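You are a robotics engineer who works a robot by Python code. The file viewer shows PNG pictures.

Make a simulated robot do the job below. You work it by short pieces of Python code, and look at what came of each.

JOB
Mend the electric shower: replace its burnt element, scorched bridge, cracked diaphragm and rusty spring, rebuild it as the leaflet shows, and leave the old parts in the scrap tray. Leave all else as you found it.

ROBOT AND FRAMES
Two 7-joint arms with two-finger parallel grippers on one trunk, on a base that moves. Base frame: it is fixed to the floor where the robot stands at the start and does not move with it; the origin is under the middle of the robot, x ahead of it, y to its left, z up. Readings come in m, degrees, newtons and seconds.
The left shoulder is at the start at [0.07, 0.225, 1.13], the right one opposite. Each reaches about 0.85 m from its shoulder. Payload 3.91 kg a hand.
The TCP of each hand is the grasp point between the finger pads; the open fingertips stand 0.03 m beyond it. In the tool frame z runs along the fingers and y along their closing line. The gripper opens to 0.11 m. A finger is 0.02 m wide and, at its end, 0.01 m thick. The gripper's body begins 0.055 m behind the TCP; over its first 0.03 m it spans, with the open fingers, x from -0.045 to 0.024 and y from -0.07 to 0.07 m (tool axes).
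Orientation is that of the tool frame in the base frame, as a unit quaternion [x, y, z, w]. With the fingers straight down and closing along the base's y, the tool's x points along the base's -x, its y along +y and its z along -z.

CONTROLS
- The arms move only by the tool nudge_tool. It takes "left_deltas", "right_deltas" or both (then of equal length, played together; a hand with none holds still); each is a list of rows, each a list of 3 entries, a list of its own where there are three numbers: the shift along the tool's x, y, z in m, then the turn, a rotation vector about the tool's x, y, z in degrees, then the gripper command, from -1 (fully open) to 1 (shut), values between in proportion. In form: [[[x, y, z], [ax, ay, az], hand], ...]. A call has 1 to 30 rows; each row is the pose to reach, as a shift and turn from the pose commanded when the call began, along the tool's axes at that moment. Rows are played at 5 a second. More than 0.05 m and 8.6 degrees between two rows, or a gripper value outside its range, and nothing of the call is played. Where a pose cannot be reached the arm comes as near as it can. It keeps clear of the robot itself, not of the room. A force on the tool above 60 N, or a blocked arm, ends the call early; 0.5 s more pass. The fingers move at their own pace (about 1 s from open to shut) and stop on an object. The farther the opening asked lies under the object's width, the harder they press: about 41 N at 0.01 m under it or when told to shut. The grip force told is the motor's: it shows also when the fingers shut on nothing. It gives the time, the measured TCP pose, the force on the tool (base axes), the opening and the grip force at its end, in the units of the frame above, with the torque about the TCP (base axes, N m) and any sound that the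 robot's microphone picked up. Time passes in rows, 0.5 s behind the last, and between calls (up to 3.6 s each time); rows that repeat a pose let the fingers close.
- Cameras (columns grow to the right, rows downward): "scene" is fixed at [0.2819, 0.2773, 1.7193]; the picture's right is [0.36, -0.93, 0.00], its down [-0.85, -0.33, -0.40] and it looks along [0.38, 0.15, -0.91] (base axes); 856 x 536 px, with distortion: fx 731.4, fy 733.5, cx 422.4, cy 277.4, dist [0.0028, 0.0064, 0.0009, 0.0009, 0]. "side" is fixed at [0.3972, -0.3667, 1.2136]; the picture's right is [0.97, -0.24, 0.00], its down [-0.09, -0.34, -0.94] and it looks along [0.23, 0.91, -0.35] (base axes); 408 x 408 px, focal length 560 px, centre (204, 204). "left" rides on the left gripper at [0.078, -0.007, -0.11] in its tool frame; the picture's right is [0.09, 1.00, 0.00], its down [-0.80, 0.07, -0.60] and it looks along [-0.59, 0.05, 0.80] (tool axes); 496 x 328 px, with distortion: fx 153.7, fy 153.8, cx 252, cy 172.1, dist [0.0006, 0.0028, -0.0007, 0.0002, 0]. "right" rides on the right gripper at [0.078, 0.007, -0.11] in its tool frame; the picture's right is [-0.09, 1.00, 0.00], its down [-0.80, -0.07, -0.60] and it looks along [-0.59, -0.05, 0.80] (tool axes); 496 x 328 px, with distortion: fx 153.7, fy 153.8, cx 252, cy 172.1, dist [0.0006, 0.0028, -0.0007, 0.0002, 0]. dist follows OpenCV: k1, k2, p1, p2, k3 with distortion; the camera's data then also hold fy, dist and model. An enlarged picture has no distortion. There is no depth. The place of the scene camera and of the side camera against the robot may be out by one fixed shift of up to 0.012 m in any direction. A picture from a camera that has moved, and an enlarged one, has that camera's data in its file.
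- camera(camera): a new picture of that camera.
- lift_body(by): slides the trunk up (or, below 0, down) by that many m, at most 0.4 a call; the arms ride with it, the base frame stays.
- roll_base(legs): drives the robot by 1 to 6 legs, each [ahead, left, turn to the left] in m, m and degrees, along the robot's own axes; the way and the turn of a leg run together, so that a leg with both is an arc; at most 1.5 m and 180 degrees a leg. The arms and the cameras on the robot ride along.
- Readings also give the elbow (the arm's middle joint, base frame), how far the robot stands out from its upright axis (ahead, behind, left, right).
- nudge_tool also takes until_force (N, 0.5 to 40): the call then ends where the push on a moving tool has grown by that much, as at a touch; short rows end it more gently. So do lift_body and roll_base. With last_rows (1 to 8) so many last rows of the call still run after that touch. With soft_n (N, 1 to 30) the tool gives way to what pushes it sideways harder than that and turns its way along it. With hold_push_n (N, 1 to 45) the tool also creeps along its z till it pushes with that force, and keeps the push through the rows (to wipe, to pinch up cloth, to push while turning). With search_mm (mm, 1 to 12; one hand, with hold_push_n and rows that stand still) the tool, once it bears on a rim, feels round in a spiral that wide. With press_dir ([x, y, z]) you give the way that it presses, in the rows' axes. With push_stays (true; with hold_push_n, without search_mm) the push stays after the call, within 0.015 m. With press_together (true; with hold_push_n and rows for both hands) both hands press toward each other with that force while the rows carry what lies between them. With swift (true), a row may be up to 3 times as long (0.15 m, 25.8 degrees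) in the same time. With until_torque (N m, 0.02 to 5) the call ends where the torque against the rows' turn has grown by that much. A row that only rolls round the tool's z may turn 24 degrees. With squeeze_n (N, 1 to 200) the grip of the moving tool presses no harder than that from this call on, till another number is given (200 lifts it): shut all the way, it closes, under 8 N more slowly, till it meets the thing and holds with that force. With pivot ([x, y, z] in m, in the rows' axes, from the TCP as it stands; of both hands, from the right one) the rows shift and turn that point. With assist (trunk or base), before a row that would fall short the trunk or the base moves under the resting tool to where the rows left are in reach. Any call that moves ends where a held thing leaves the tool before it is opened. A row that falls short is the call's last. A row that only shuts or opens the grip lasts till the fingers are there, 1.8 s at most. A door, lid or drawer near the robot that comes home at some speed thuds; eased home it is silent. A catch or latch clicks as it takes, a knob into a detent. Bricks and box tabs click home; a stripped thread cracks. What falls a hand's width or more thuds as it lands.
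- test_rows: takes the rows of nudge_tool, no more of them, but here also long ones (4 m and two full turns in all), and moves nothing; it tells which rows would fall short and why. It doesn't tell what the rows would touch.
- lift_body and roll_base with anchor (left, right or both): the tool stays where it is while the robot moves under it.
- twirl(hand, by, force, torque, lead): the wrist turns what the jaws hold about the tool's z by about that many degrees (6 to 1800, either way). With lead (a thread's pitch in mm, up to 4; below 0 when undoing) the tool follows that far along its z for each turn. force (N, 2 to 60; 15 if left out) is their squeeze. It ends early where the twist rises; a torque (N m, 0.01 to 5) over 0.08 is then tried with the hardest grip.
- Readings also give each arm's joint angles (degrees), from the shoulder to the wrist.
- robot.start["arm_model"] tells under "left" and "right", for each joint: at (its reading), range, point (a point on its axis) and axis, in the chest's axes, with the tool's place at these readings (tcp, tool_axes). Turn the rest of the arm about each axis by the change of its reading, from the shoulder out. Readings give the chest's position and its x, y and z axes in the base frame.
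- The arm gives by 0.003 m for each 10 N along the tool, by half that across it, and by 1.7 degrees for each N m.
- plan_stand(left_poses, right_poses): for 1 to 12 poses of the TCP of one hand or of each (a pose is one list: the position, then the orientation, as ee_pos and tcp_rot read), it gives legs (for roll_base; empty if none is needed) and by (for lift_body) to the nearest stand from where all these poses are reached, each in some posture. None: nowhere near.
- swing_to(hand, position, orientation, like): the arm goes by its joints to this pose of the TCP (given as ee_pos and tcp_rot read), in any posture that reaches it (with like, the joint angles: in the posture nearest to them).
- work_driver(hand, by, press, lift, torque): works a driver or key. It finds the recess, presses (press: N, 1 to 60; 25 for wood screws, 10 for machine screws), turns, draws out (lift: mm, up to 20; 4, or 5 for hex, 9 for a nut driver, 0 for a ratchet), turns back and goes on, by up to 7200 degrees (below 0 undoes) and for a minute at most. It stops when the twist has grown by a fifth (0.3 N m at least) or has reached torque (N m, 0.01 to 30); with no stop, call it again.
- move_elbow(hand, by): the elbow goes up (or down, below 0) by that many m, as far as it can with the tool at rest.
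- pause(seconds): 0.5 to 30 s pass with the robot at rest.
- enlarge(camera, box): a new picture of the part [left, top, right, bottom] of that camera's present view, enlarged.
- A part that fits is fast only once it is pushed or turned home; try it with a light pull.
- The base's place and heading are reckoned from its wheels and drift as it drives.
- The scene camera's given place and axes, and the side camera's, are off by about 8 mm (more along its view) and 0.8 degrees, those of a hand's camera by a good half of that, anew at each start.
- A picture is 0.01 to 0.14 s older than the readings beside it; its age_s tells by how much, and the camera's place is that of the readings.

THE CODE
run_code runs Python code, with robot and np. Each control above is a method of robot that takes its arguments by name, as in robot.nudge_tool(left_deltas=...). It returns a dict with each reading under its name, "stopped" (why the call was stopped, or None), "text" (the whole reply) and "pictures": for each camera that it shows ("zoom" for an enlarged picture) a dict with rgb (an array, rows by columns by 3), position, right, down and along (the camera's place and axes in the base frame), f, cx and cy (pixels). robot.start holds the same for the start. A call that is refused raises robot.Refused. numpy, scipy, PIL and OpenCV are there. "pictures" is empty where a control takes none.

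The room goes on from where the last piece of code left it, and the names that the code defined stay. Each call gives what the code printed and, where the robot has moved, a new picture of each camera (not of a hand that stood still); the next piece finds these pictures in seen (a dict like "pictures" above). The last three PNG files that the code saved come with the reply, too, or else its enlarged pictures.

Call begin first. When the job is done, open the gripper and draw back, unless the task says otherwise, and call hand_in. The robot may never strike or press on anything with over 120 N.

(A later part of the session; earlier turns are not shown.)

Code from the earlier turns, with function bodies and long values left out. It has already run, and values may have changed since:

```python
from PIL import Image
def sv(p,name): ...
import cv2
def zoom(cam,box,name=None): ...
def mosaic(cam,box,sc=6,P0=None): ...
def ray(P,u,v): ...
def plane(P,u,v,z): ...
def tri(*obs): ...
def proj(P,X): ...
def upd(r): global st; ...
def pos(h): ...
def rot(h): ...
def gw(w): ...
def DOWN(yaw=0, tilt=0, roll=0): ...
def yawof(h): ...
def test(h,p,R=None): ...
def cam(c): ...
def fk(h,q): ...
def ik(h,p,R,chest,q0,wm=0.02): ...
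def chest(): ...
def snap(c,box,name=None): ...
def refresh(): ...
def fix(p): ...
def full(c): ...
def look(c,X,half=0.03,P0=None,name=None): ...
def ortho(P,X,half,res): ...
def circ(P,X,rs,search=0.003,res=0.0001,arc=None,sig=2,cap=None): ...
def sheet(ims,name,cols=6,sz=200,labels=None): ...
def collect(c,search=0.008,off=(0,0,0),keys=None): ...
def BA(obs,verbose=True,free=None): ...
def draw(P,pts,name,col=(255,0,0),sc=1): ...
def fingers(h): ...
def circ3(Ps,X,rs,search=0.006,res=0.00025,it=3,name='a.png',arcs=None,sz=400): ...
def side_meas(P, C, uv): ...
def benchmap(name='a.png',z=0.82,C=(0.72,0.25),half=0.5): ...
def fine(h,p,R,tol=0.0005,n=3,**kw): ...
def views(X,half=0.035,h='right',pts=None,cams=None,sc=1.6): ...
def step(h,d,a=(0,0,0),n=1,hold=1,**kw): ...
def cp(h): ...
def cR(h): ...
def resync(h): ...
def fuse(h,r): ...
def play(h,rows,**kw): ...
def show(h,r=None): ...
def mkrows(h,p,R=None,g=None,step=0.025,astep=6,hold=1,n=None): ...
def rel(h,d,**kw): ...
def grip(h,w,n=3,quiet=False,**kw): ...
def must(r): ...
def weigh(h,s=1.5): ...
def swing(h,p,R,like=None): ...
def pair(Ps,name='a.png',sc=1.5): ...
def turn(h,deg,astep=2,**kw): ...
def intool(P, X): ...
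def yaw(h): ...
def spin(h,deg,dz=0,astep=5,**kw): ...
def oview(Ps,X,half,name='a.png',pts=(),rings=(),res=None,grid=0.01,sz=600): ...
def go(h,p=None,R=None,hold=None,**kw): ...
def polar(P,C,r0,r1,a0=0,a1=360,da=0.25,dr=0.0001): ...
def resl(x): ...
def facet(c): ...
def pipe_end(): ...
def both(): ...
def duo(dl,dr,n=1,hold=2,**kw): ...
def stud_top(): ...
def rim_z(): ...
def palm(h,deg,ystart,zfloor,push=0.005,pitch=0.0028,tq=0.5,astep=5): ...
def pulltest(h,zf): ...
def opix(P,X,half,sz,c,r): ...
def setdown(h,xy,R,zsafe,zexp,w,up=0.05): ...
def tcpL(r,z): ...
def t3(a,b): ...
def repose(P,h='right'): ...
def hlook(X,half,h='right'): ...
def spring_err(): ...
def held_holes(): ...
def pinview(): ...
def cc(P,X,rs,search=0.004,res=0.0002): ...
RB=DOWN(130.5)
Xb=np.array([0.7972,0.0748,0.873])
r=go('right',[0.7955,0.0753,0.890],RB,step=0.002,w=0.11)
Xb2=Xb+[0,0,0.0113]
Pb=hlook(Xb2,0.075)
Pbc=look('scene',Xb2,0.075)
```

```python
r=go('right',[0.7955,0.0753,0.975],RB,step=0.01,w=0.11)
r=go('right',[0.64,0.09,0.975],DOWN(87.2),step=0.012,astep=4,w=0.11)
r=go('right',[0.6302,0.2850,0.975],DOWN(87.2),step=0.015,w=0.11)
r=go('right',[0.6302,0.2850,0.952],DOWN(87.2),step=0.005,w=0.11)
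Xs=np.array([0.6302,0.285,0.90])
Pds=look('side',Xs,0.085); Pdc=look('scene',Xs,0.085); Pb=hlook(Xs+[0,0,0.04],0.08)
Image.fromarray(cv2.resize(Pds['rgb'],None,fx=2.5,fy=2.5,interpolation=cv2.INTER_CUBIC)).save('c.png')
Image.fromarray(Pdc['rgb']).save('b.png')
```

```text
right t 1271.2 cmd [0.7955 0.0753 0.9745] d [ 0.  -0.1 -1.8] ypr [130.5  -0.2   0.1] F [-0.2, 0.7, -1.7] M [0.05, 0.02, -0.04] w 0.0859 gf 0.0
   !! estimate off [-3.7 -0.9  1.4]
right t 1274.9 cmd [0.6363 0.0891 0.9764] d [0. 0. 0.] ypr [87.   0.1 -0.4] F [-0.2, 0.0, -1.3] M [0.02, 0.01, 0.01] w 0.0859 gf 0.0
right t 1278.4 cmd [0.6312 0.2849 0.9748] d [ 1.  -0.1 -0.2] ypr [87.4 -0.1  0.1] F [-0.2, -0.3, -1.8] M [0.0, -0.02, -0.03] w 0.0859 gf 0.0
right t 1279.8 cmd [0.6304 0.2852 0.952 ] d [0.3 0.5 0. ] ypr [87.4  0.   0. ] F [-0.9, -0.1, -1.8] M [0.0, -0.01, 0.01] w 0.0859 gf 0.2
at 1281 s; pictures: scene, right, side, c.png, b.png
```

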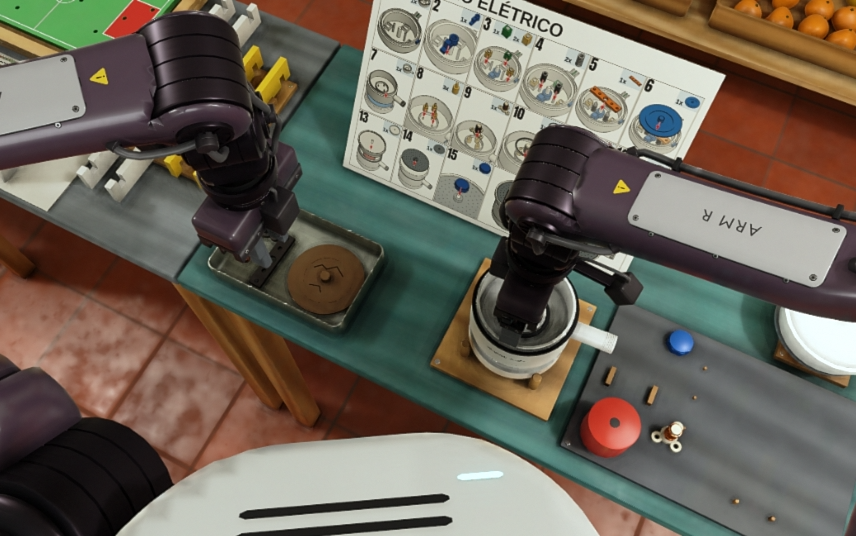

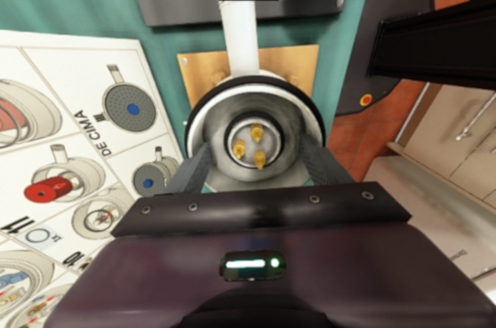

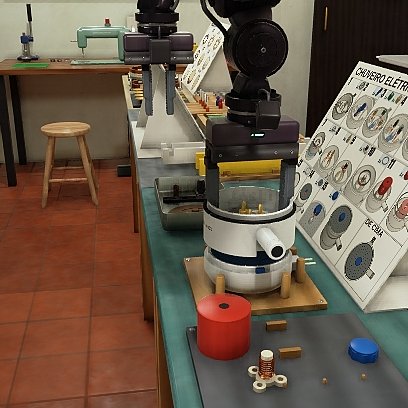

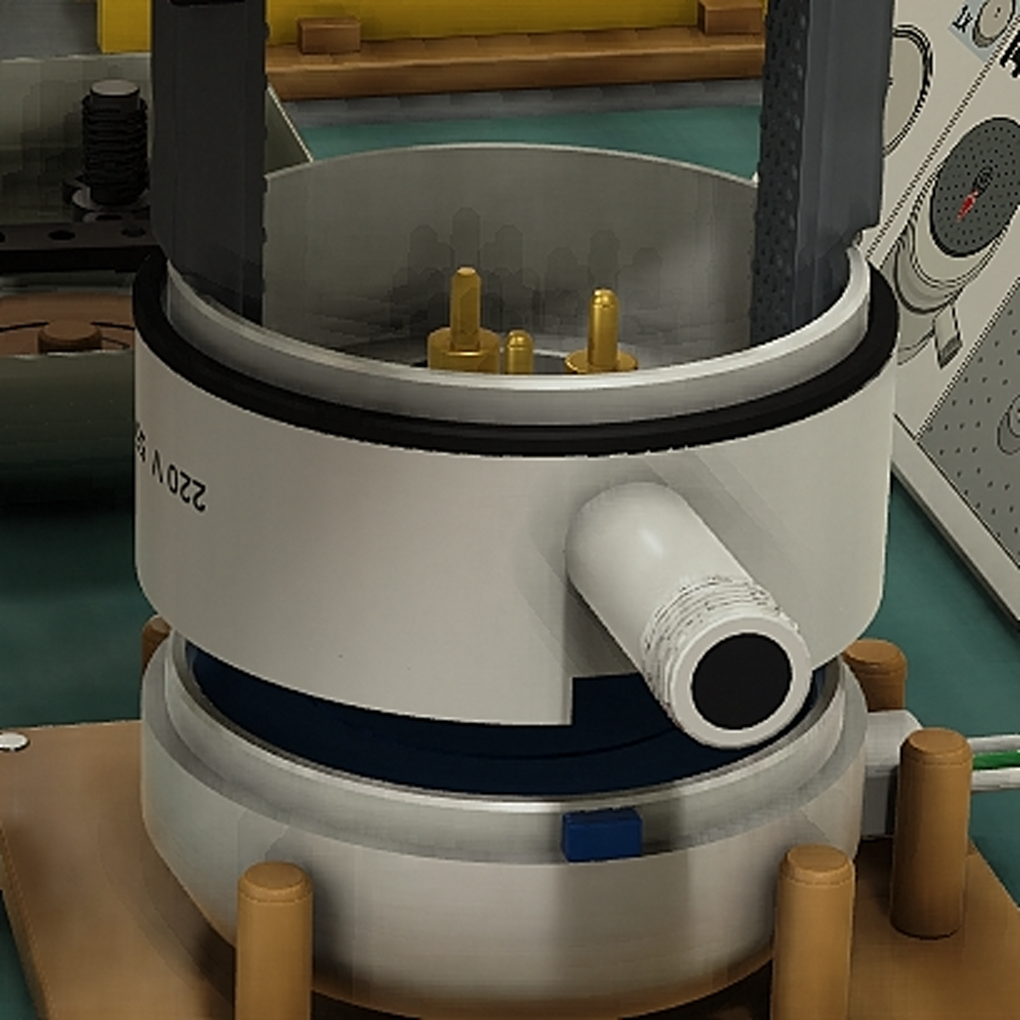

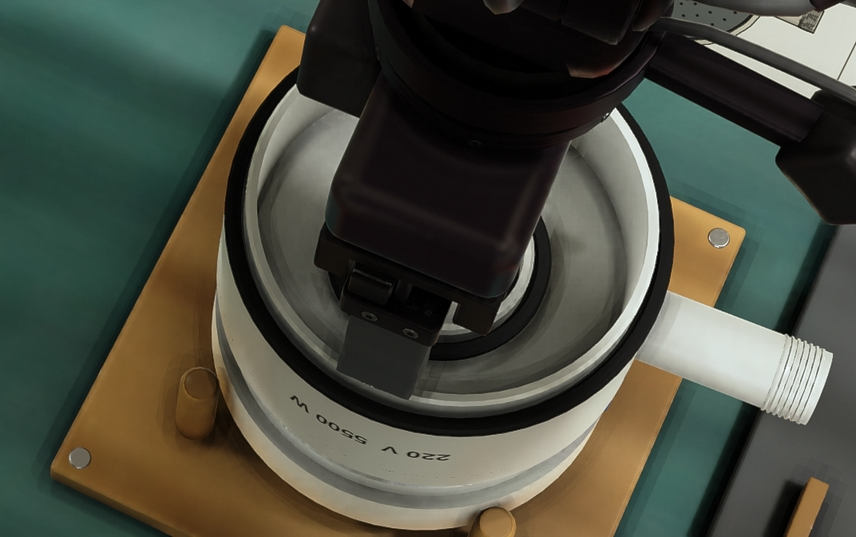

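```python
zt=cp('right')[2]
for z in (zt-0.0068,zt-0.0058,zt-0.0048):
    print(round(z,4),cc(Pb,[0.6302,0.285,z],[0.0525,0.053,0.0535]),cc(Pds,[0.6302,0.285,z],[0.0525,0.053,0.0535]),cc(Pdc,[0.6302,0.285,z],[0.0525,0.053,0.0535]))
def ring(P,im,C,r,sc,col,n=120):
    for a in np.linspace(0,2*np.pi,n,endpoint=False):
        u,v=proj(P,np.array(C)+[r*np.cos(a),r*np.sin(a),0])
        cv2.circle(im,(int(round((u+.5)*sc-.5)),int(round((v+.5)*sc-.5))),1,col,-1)
def overlay(P,rings,sc,name):
    im=cv2.resize(P['rgb'].copy(),None,fx=sc,fy=sc,interpolation=cv2.INTER_CUBIC)
    for C,r,col in rings: ring(P,im,C,r,sc,col)
    Image.fromarray(im).save(name)
c0=[0.6302,0.2850]
rg=[([*c0,zt-0.0058],0.053,(255,0,0)),([*c0,zt-0.0598],0.060,(255,0,0)),([*c0,0.876],0.053,(0,255,0)),([*c0,0.869],0.060,(0,255,0))]
overlay(Pds,rg,3,'c.png'); overlay(Pdc,rg,1.8,'b.png'); overlay(Pb,rg[:1],2.2,'a.png')
```

```text
0.9452 (array([0.6296, 0.284 , 0.9452]), 0.0535, 0.5) (array([0.6298, 0.289 , 0.9452]), 0.0535, 0.75) (array([0.6302, 0.285 , 0.9452]), 0.0535, 0.59)
0.9462 (array([0.6296, 0.2834, 0.9462]), 0.053, 0.51) (array([0.629 , 0.2868, 0.9462]), 0.0535, 0.76) (array([0.6298, 0.285 , 0.9462]), 0.0535, 0.58)
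0.9472 (array([0.6296, 0.2828, 0.9472]), 0.0525, 0.51) (array([0.628 , 0.2838, 0.9472]), 0.053, 0.75) (array([0.629 , 0.2848, 0.9472]), 0.053, 0.58)
at 1281 s; pictures: c.png, b.png, a.png
```

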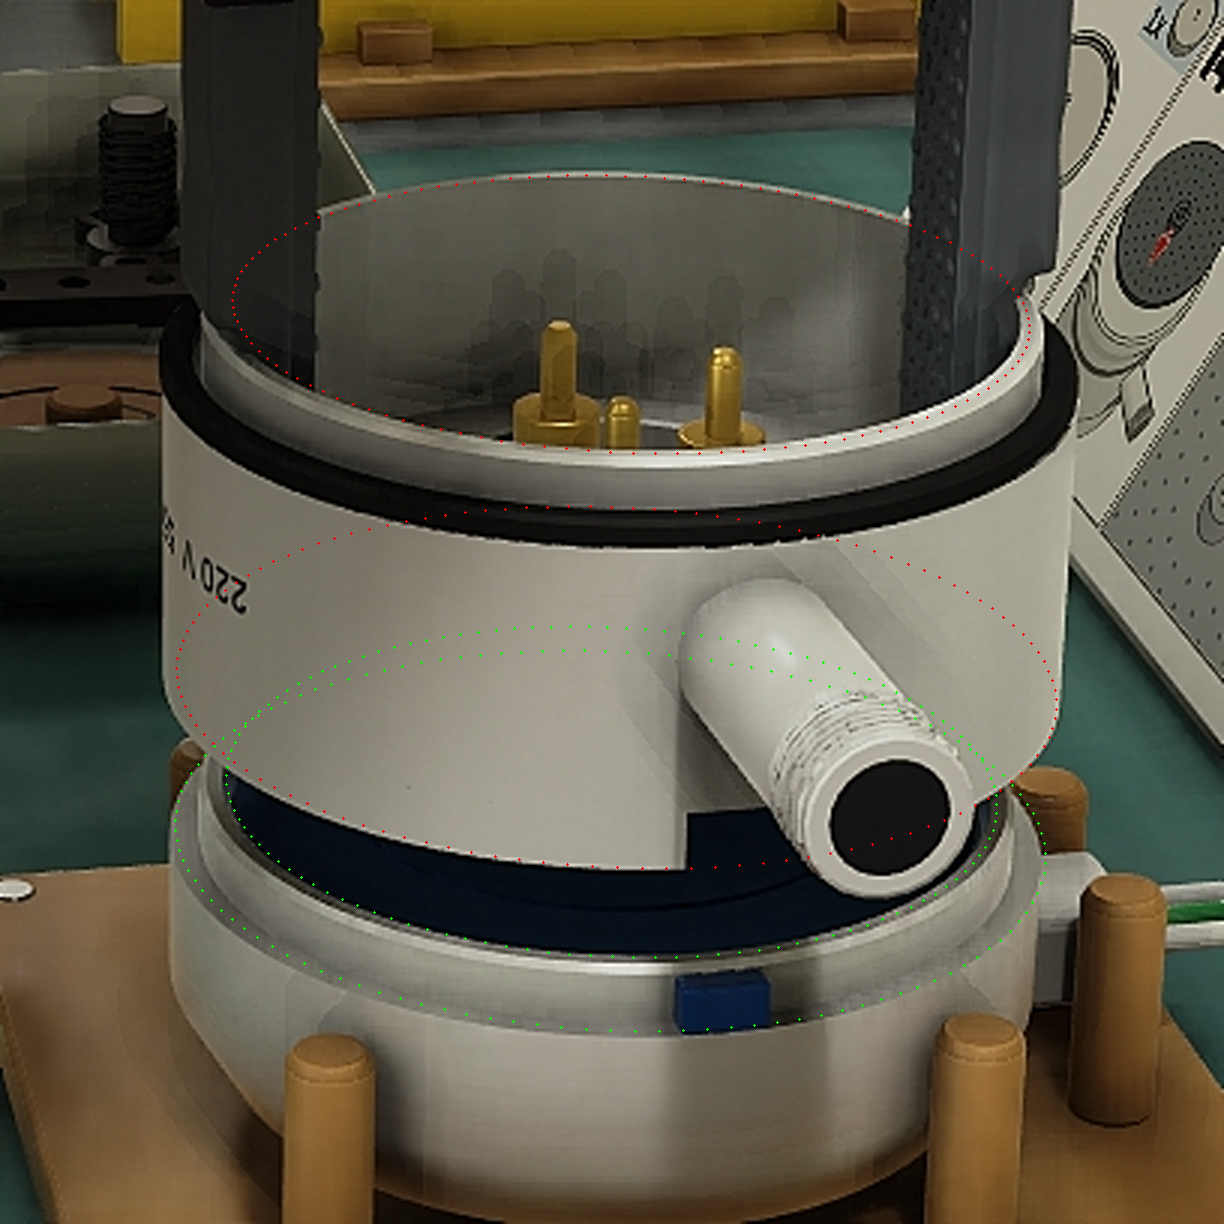

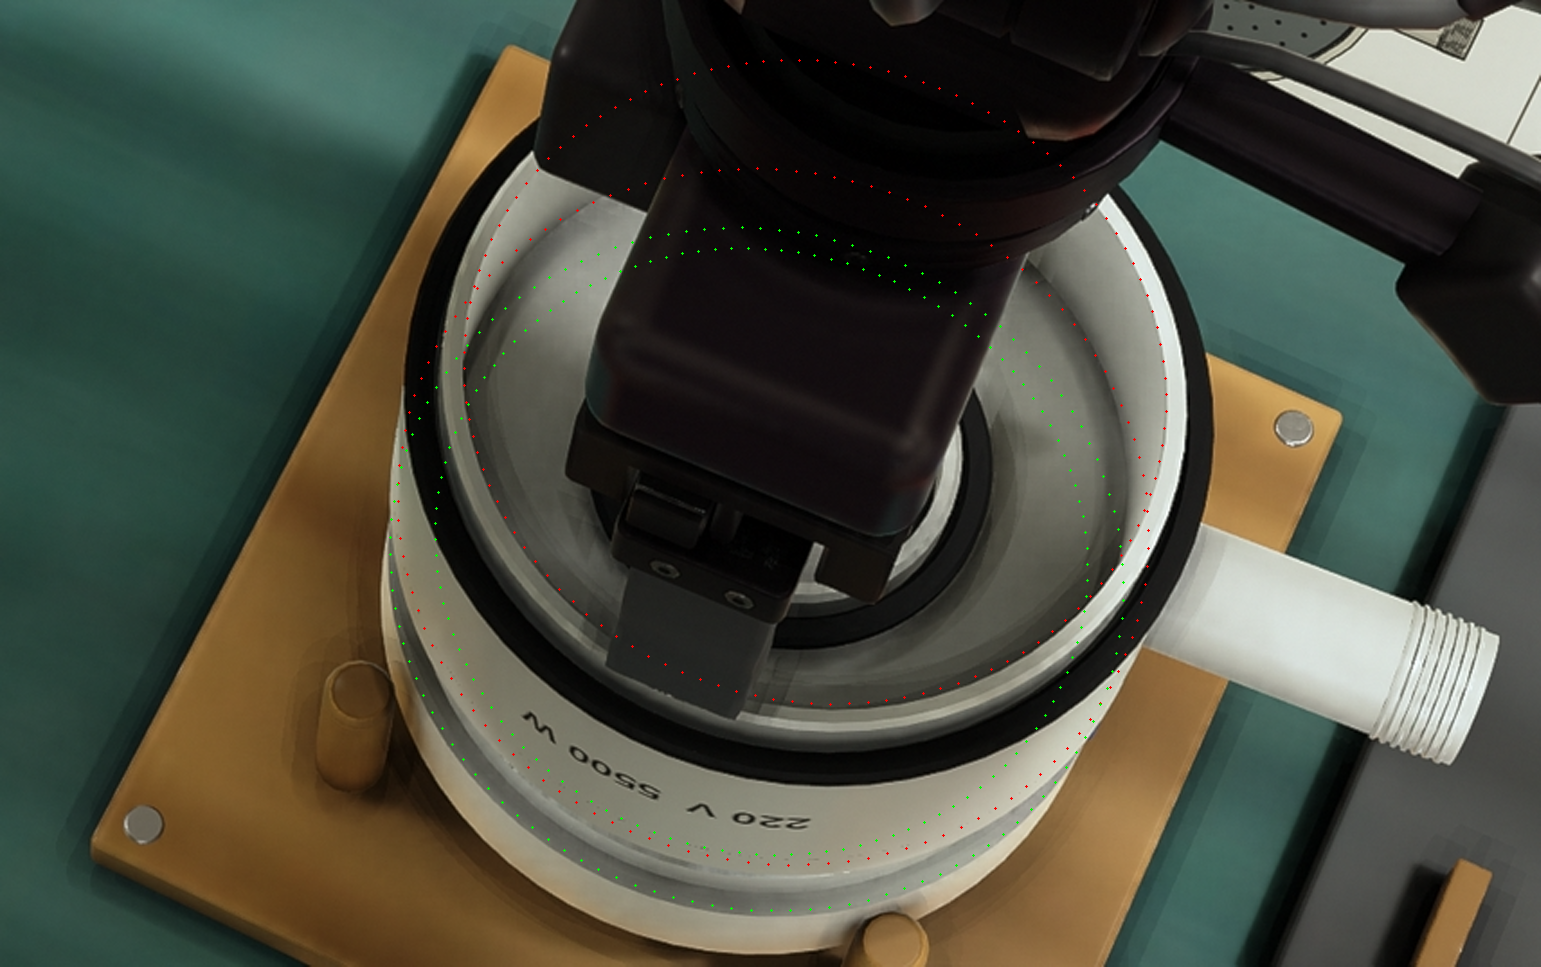

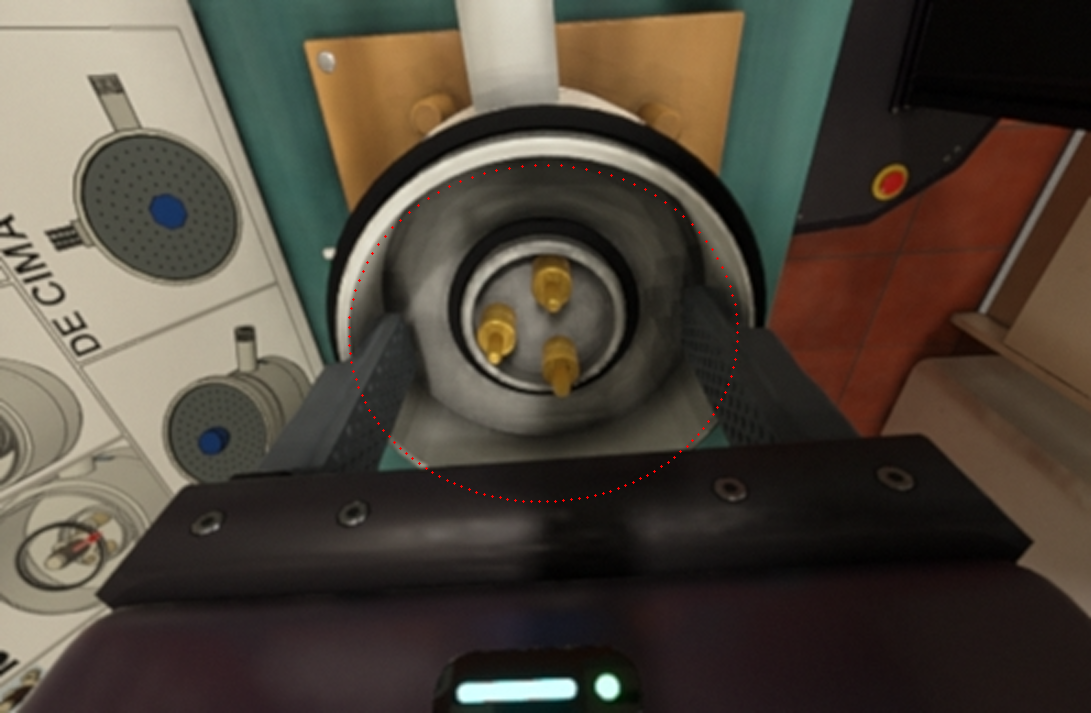

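```python
RB2=DOWN(86.2)
r=go('right',[0.6304,0.2855,0.938],RB2,step=0.002,w=0.11,until_force=4)
zt=cp('right')[2]
Pds=look('side',np.array([0.6302,0.285,0.885]),0.075); Pdc=look('scene',Xs,0.085)
rg=[([*c0,zt-0.0598],0.061,(255,0,0)),([*c0,0.869],0.060,(0,255,0))]
overlay(Pds,rg,3,'c.png'); overlay(Pdc,rg,1.8,'b.png')
```

```text
right t 1284.6 cmd [0.6305 0.2857 0.9376] d [ 0.5  0.5 -1. ] ypr [86.4  0.1  0.2] F [0.2, 0.4, -1.9] M [0.02, -0.02, -0.04] w 0.0859 gf 0.0
at 1285 s; pictures: scene, right, side, c.png, b.png
```

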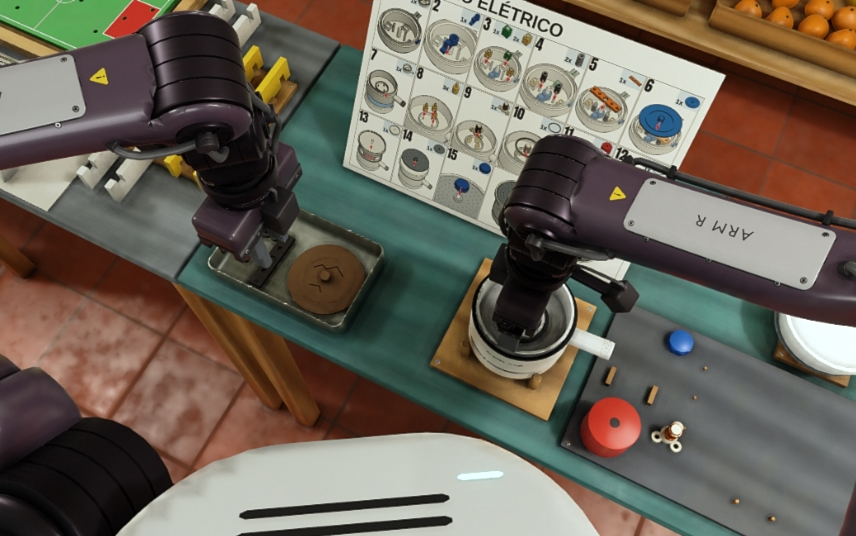

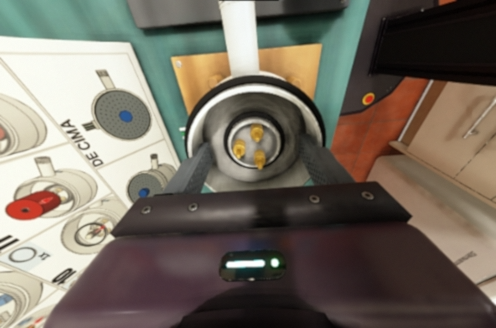

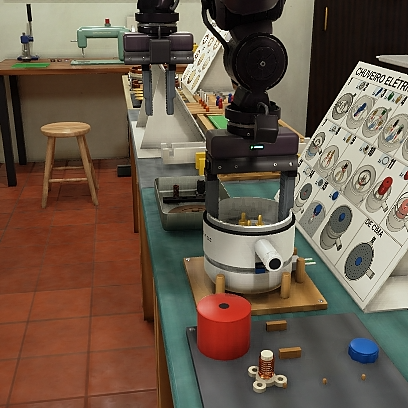

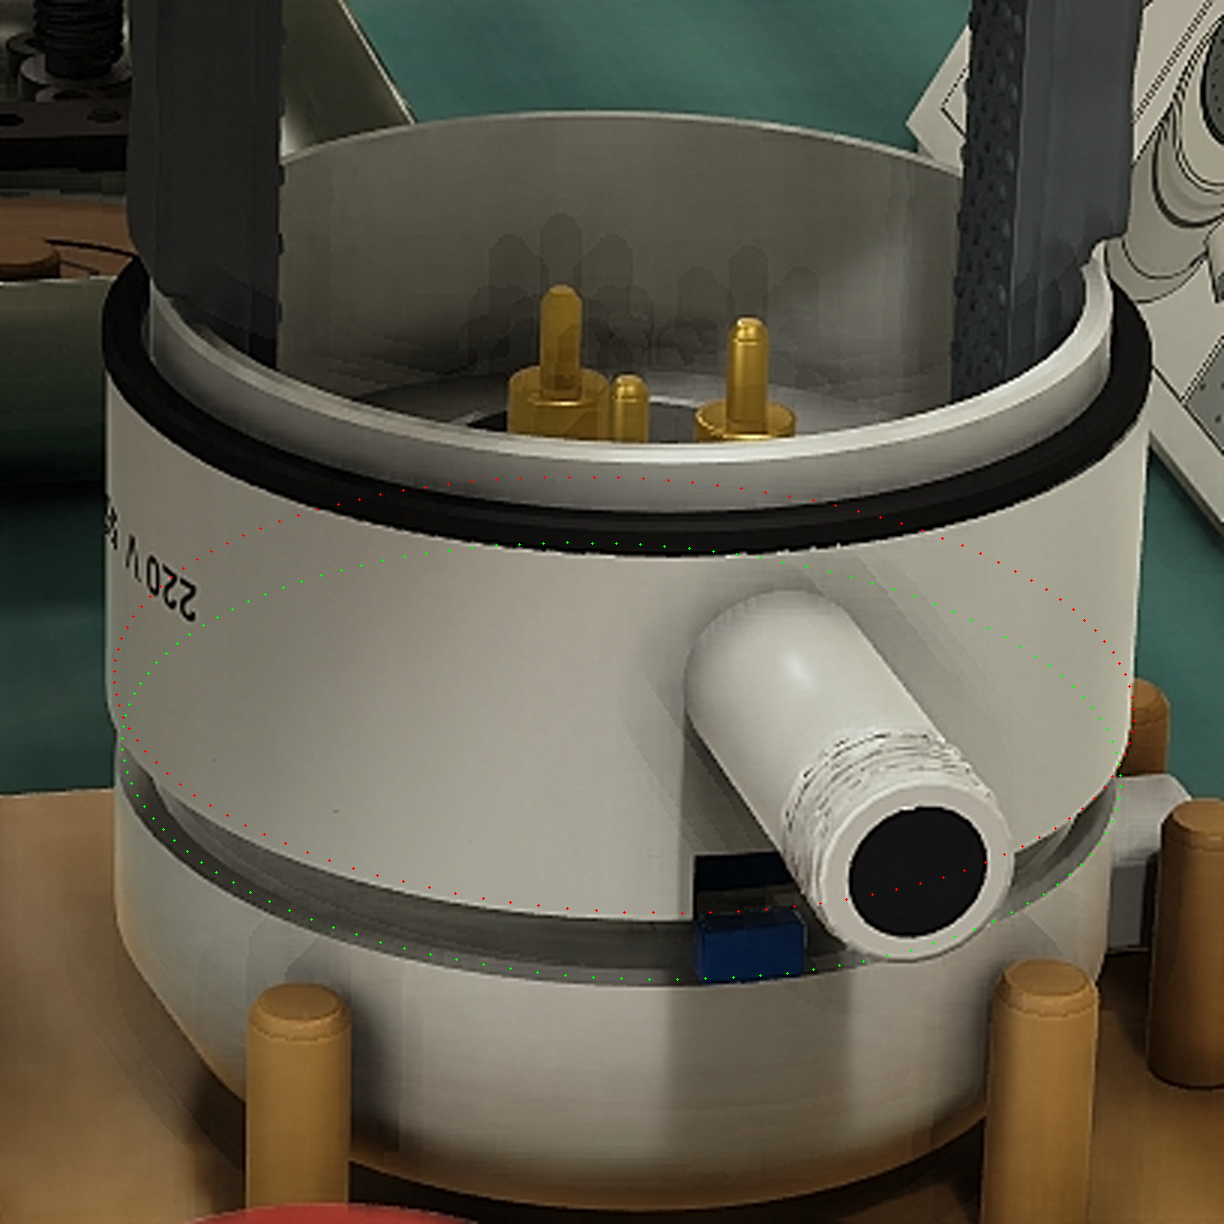

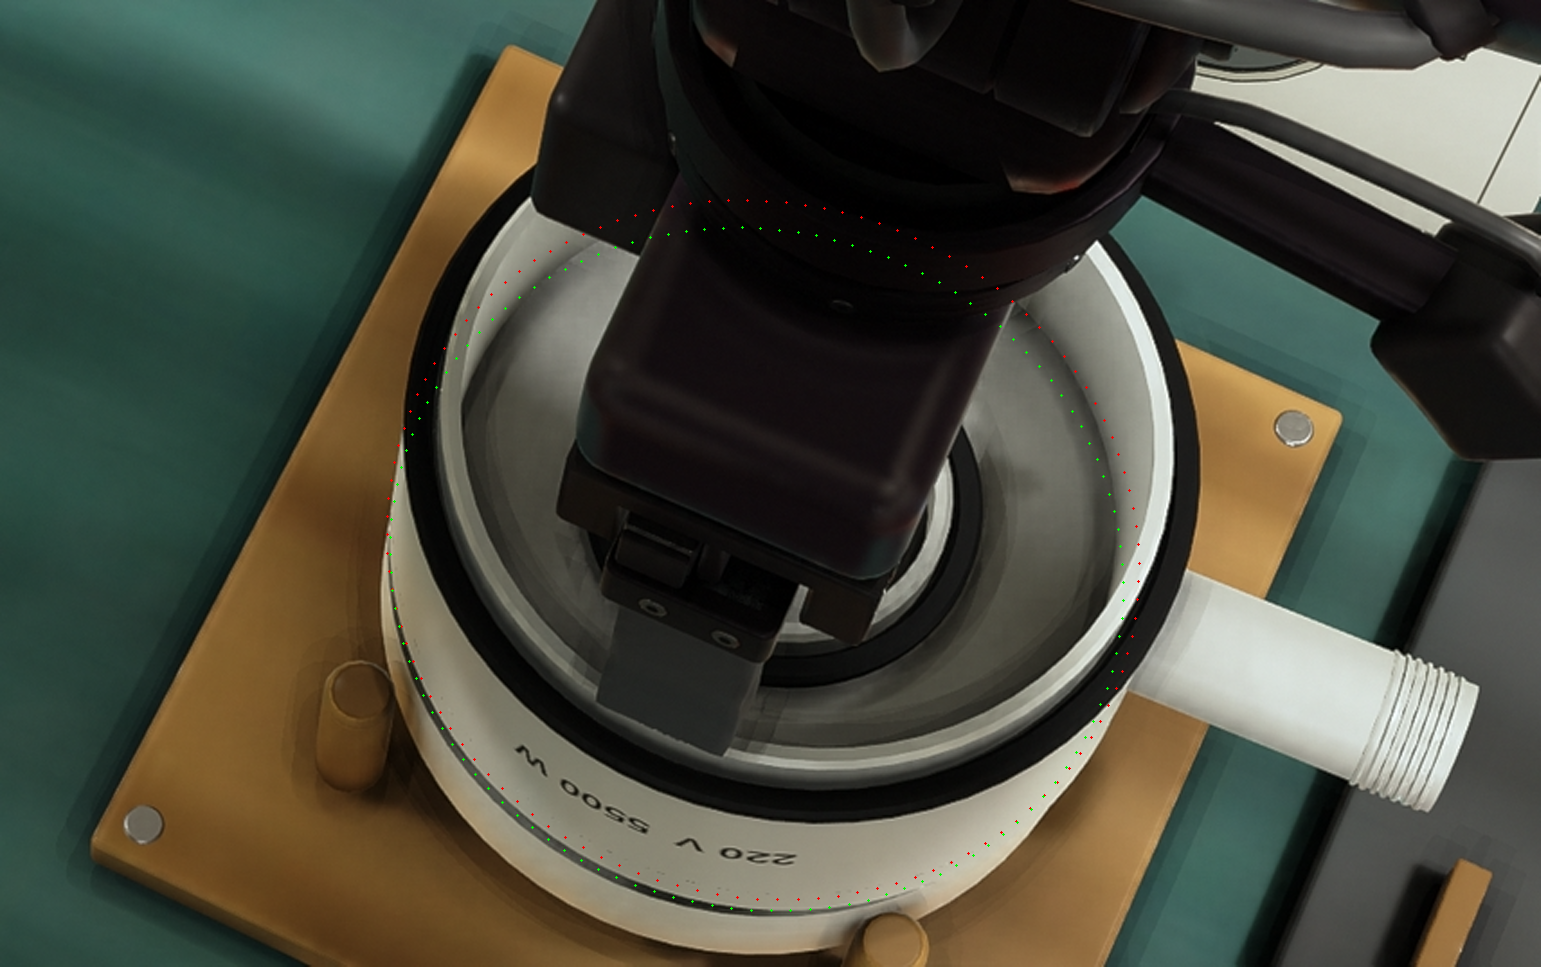

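```python
RB2=DOWN(85.4)
r=go('right',[0.6304,0.2853,0.9375],RB2,step=0.002,w=0.11,until_force=4)
r=go('right',[0.6304,0.2853,0.9270],RB2,step=0.0006,w=0.11,until_force=6)
print(weigh('right',1))
zt=cp('right')[2]
Pds=look('side',np.array([0.6302,0.285,0.885]),0.075)
overlay(Pds,[],3,'c.png')
```

```text
right t 1287.7 cmd [0.6306 0.2853 0.9375] d [ 0.8 -0.2 -0.1] ypr [85.4  0.1  0.2] F [-0.2, 0.3, -1.2] M [0.04, -0.01, -0.03] w 0.0859 gf 0.1
right t 1291.8 cmd [0.6304 0.2853 0.927 ] d [-0.3  0.9  1.8] ypr [85.4 -0.2  0.2] F [2.7, 1.9, 3.3] M [0.0, -0.02, 0.0] w 0.0859 gf 0.2
   > heard: snap
right t 1292.9 cmd [0.6304 0.2853 0.927 ] d [-0.3  0.9  1.8] ypr [85.4 -0.2  0.2] F [3.7, 1.6, 3.6] M [0.03, 0.03, 0.01] w 0.0859 gf 0.2
[3.7 1.6 3.6]
at 1293 s; pictures: scene, right, side, c.png
```

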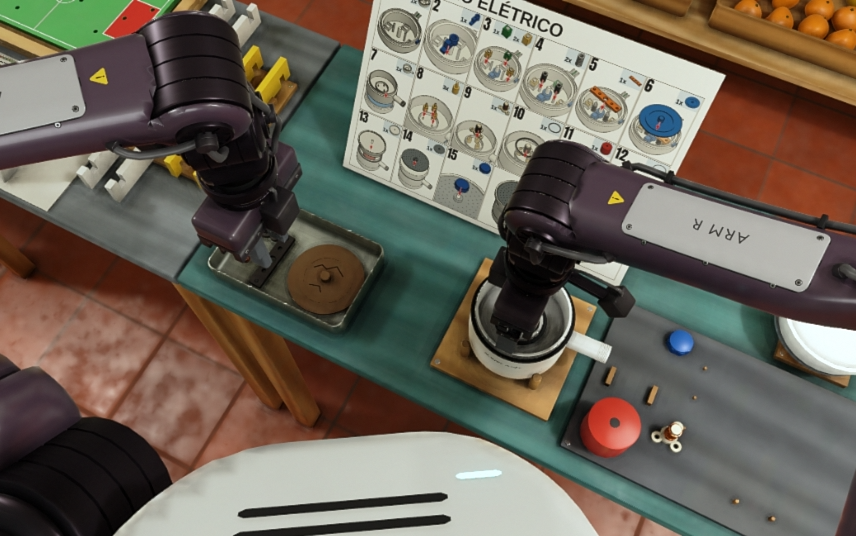

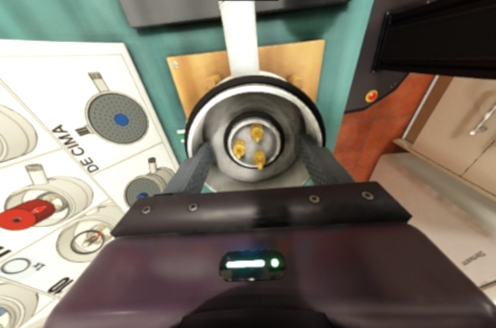

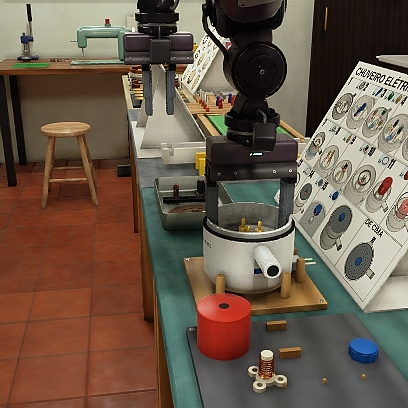

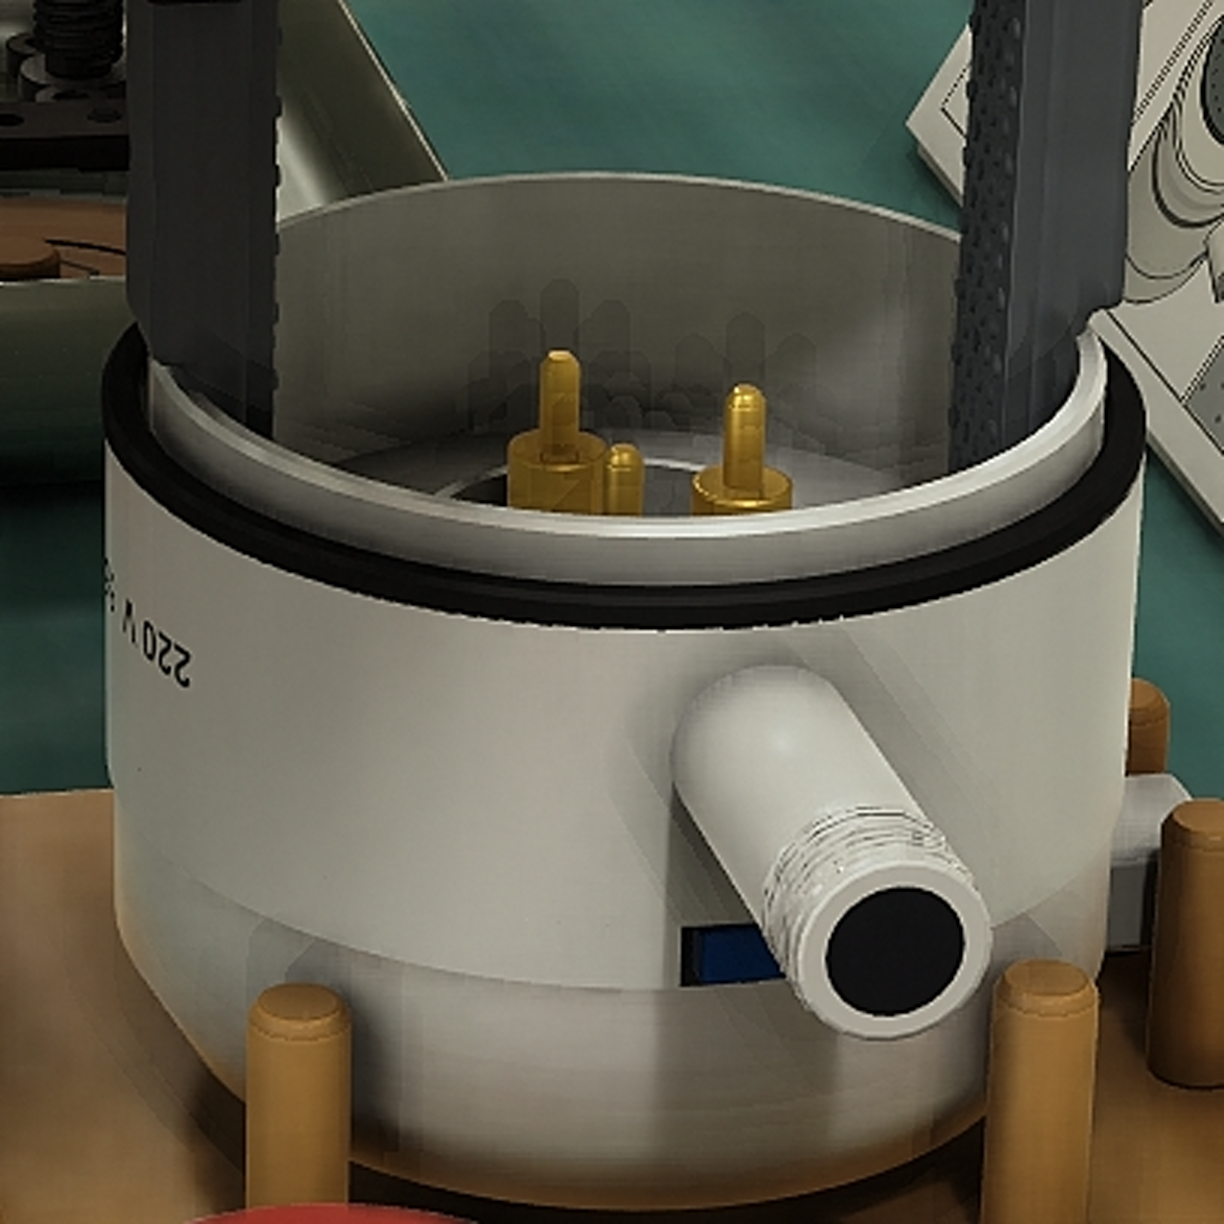

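```python
r=go('right',[0.6304,0.2853,0.9235],RB2,step=0.0007,w=0.11,until_force=8)
r=go('right',[0.6304,0.2855,0.9290],RB2,step=0.001,w=0.11)
print(weigh('right',1))
r=go('right',[0.6304,0.2855,0.9325],RB2,step=0.0007,w=0.11,until_force=6)
print(weigh('right',1))
Pds=look('side',np.array([0.6302,0.285,0.885]),0.075)
overlay(Pds,[],2.2,'c.png')
r=go('right',[0.6304,0.2855,0.9283],RB2,step=0.0007,w=0.11,until_force=8)
print(weigh('right',1))
```

```text
right t 1296.9 cmd [0.6304 0.2853 0.927 ] d [0.  0.7 1.8] ypr [85.4 -0.2  0.2] F [-0.2, 0.9, -1.2] M [0.03, 0.06, -0.03] w 0.0859 gf 0.2
   > stopped in row 6 (right hand): the force on the tool changed by as much as was asked; the commanded pose now lies on the row's line, as far along as the tool got
right t 1297.8 cmd [0.6304 0.2855 0.929 ] d [ 0.6  0.5 -0.4] ypr [85.4  0.   0.3] F [-0.6, -0.4, -2.7] M [-0.02, 0.03, -0.01] w 0.0859 gf 0.0
right t 1298.9 cmd [0.6304 0.2855 0.929 ] d [ 0.7  0.7 -0.3] ypr [85.2  0.   0.3] F [0.3, -1.6, -4.8] M [-0.05, 0.02, -0.09] w 0.0859 gf 0.0
[ 0.3 -1.6 -4.8]
right t 1300.3 cmd [0.6304 0.2855 0.9325] d [ 1.1  1.4 -1.5] ypr [85.2  0.2  0.3] F [-0.9, -2.0, -4.6] M [-0.1, 0.05, -0.14] w 0.0859 gf 0.1
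right t 1301.4 cmd [0.6304 0.2855 0.9325] d [ 1.1  1.4 -1.5] ypr [85.2  0.2  0.3] F [0.1, -1.9, -3.9] M [-0.17, 0.01, -0.17] w 0.0859 gf 0.0
[ 0.1 -1.9 -3.9]
right t 1303.8 cmd [0.6304 0.2855 0.9283] d [0.2 0.1 0.7] ypr [85.4 -0.2  0.2] F [1.2, 0.3, -2.9] M [0.03, -0.01, -0.02] w 0.0859 gf 0.0
right t 1304.8 cmd [0.6304 0.2855 0.9283] d [ 0.2 -0.1  0.7] ypr [85.4 -0.2  0.2] F [1.1, 0.4, -4.5] M [0.07, -0.02, -0.01] w 0.0859 gf 0.0
[ 1.1  0.4 -4.5]
at 1305 s; pictures: scene, side, c.png
```

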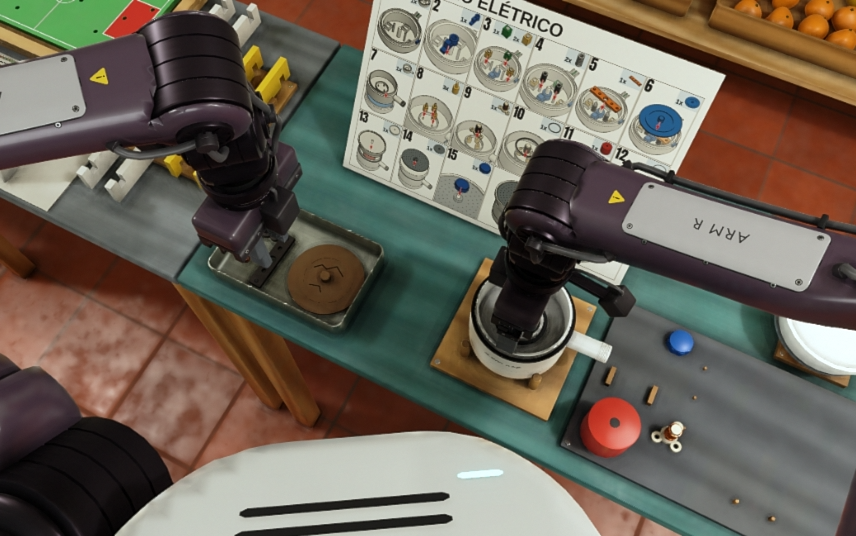

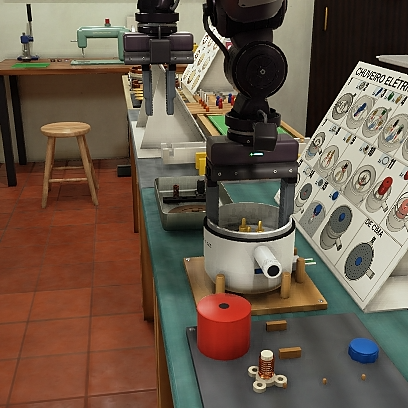

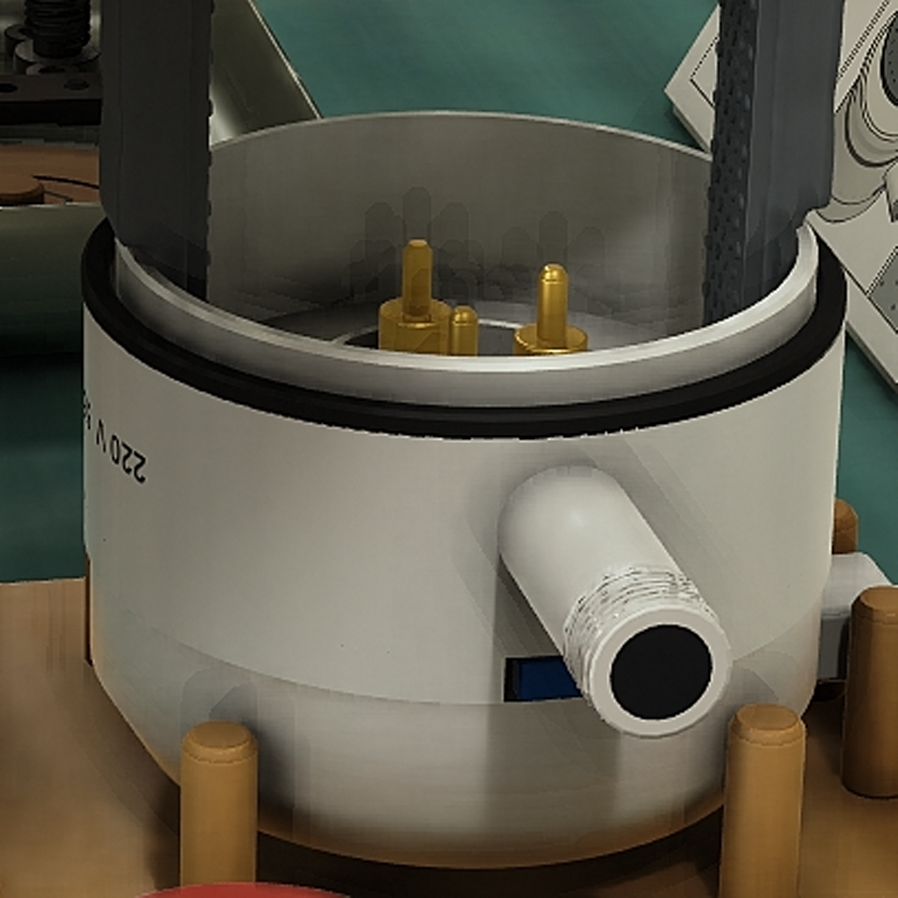

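```python
r=go('right',[0.6304,0.2853,0.9262],RB2,step=0.0005,w=0.11,until_force=8)
print(weigh('right',1))
grip('right',0.07)
r=go('right',[0.6304,0.2853,0.962],RB2,step=0.005)
Xp=np.array([0.633,0.284,0.916])
Ph1=hlook(Xp,0.035)
r=go('right',[0.6304,0.2553,0.975],RB2,step=0.01)
Ph2=hlook(Xp,0.035)
r=go('right',[0.60,0.16,1.0],RB2,step=0.02)
r=go('right',[0.5799,0.0731,0.95],RB2,step=0.02,w=0.04)
Ps=look('side',Xp,0.035); Pc=look('scene',Xp,0.035)
pins0=[np.array([0.6453,0.2833,0.916]),np.array([0.6278,0.2989,0.916]),np.array([0.6259,0.2701,0.916])]
oview([Ph1,Ph2,Pc],Xp,0.03,name='a.png',sz=600,pts=pins0)
im=cv2.resize(Ps['rgb'],None,fx=2.5,fy=2.5,interpolation=cv2.INTER_CUBIC)
for p in pins0:
    u,v=proj(Ps,p); cv2.circle(im,(int((u+.5)*2.5),int((v+.5)*2.5)),2,(255,0,0),-1)
Image.fromarray(im).save('b.png')
```

```text
right t 1308.3 cmd [0.6304 0.2853 0.9262] d [0.4 0.4 2.7] ypr [85.4 -0.2  0.2] F [1.5, -0.2, 2.3] M [0.04, -0.04, -0.03] w 0.0859 gf 0.1
right t 1309.4 cmd [0.6304 0.2853 0.9262] d [0.3 0.3 2.7] ypr [85.4 -0.2  0.2] F [1.4, 1.6, 1.8] M [0.08, 0.0, -0.01] w 0.0859 gf 0.0
[1.4 1.6 1.8]
right t 1310.9 cmd [0.6306 0.2855 0.9264] d [0.7 0.6 0.7] ypr [85.4 -0.1  0.2] F [-0.5, 0.6, 0.4] M [0.01, 0.02, -0.01] w 0.07 gf 0.0
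right t 1312.8 cmd [0.6302 0.2855 0.9624] d [-0.7  0.8  1.5] ypr [85.3 -0.1  0.4] F [-1.0, -0.4, -0.1] M [0.0, 0.01, 0.0] w 0.07 gf 0.1
right t 1314.0 cmd [0.6307 0.2557 0.9752] d [1.  1.5 0.8] ypr [85.4 -0.1  0.2] F [-0.2, 0.1, 0.3] M [0.0, -0.02, 0.01] w 0.07 gf 0.0
right t 1315.9 cmd [0.6    0.1602 0.9998] d [ 0.   0.3 -0.4] ypr [85.4 -0.3 -0.1] F [-0.4, 0.5, -1.0] M [0.0, -0.01, 0.01] w 0.07 gf 0.2
right t 1318.3 cmd [0.5799 0.0724 0.9501] d [-0.1 -1.5  0.2] ypr [85.4 -0.2 -0.2] F [-0.8, 0.1, -1.0] M [0.0, -0.02, 0.01] w 0.0399 gf 0.1
at 1318 s; pictures: scene, right, side, a.png, b.png
```

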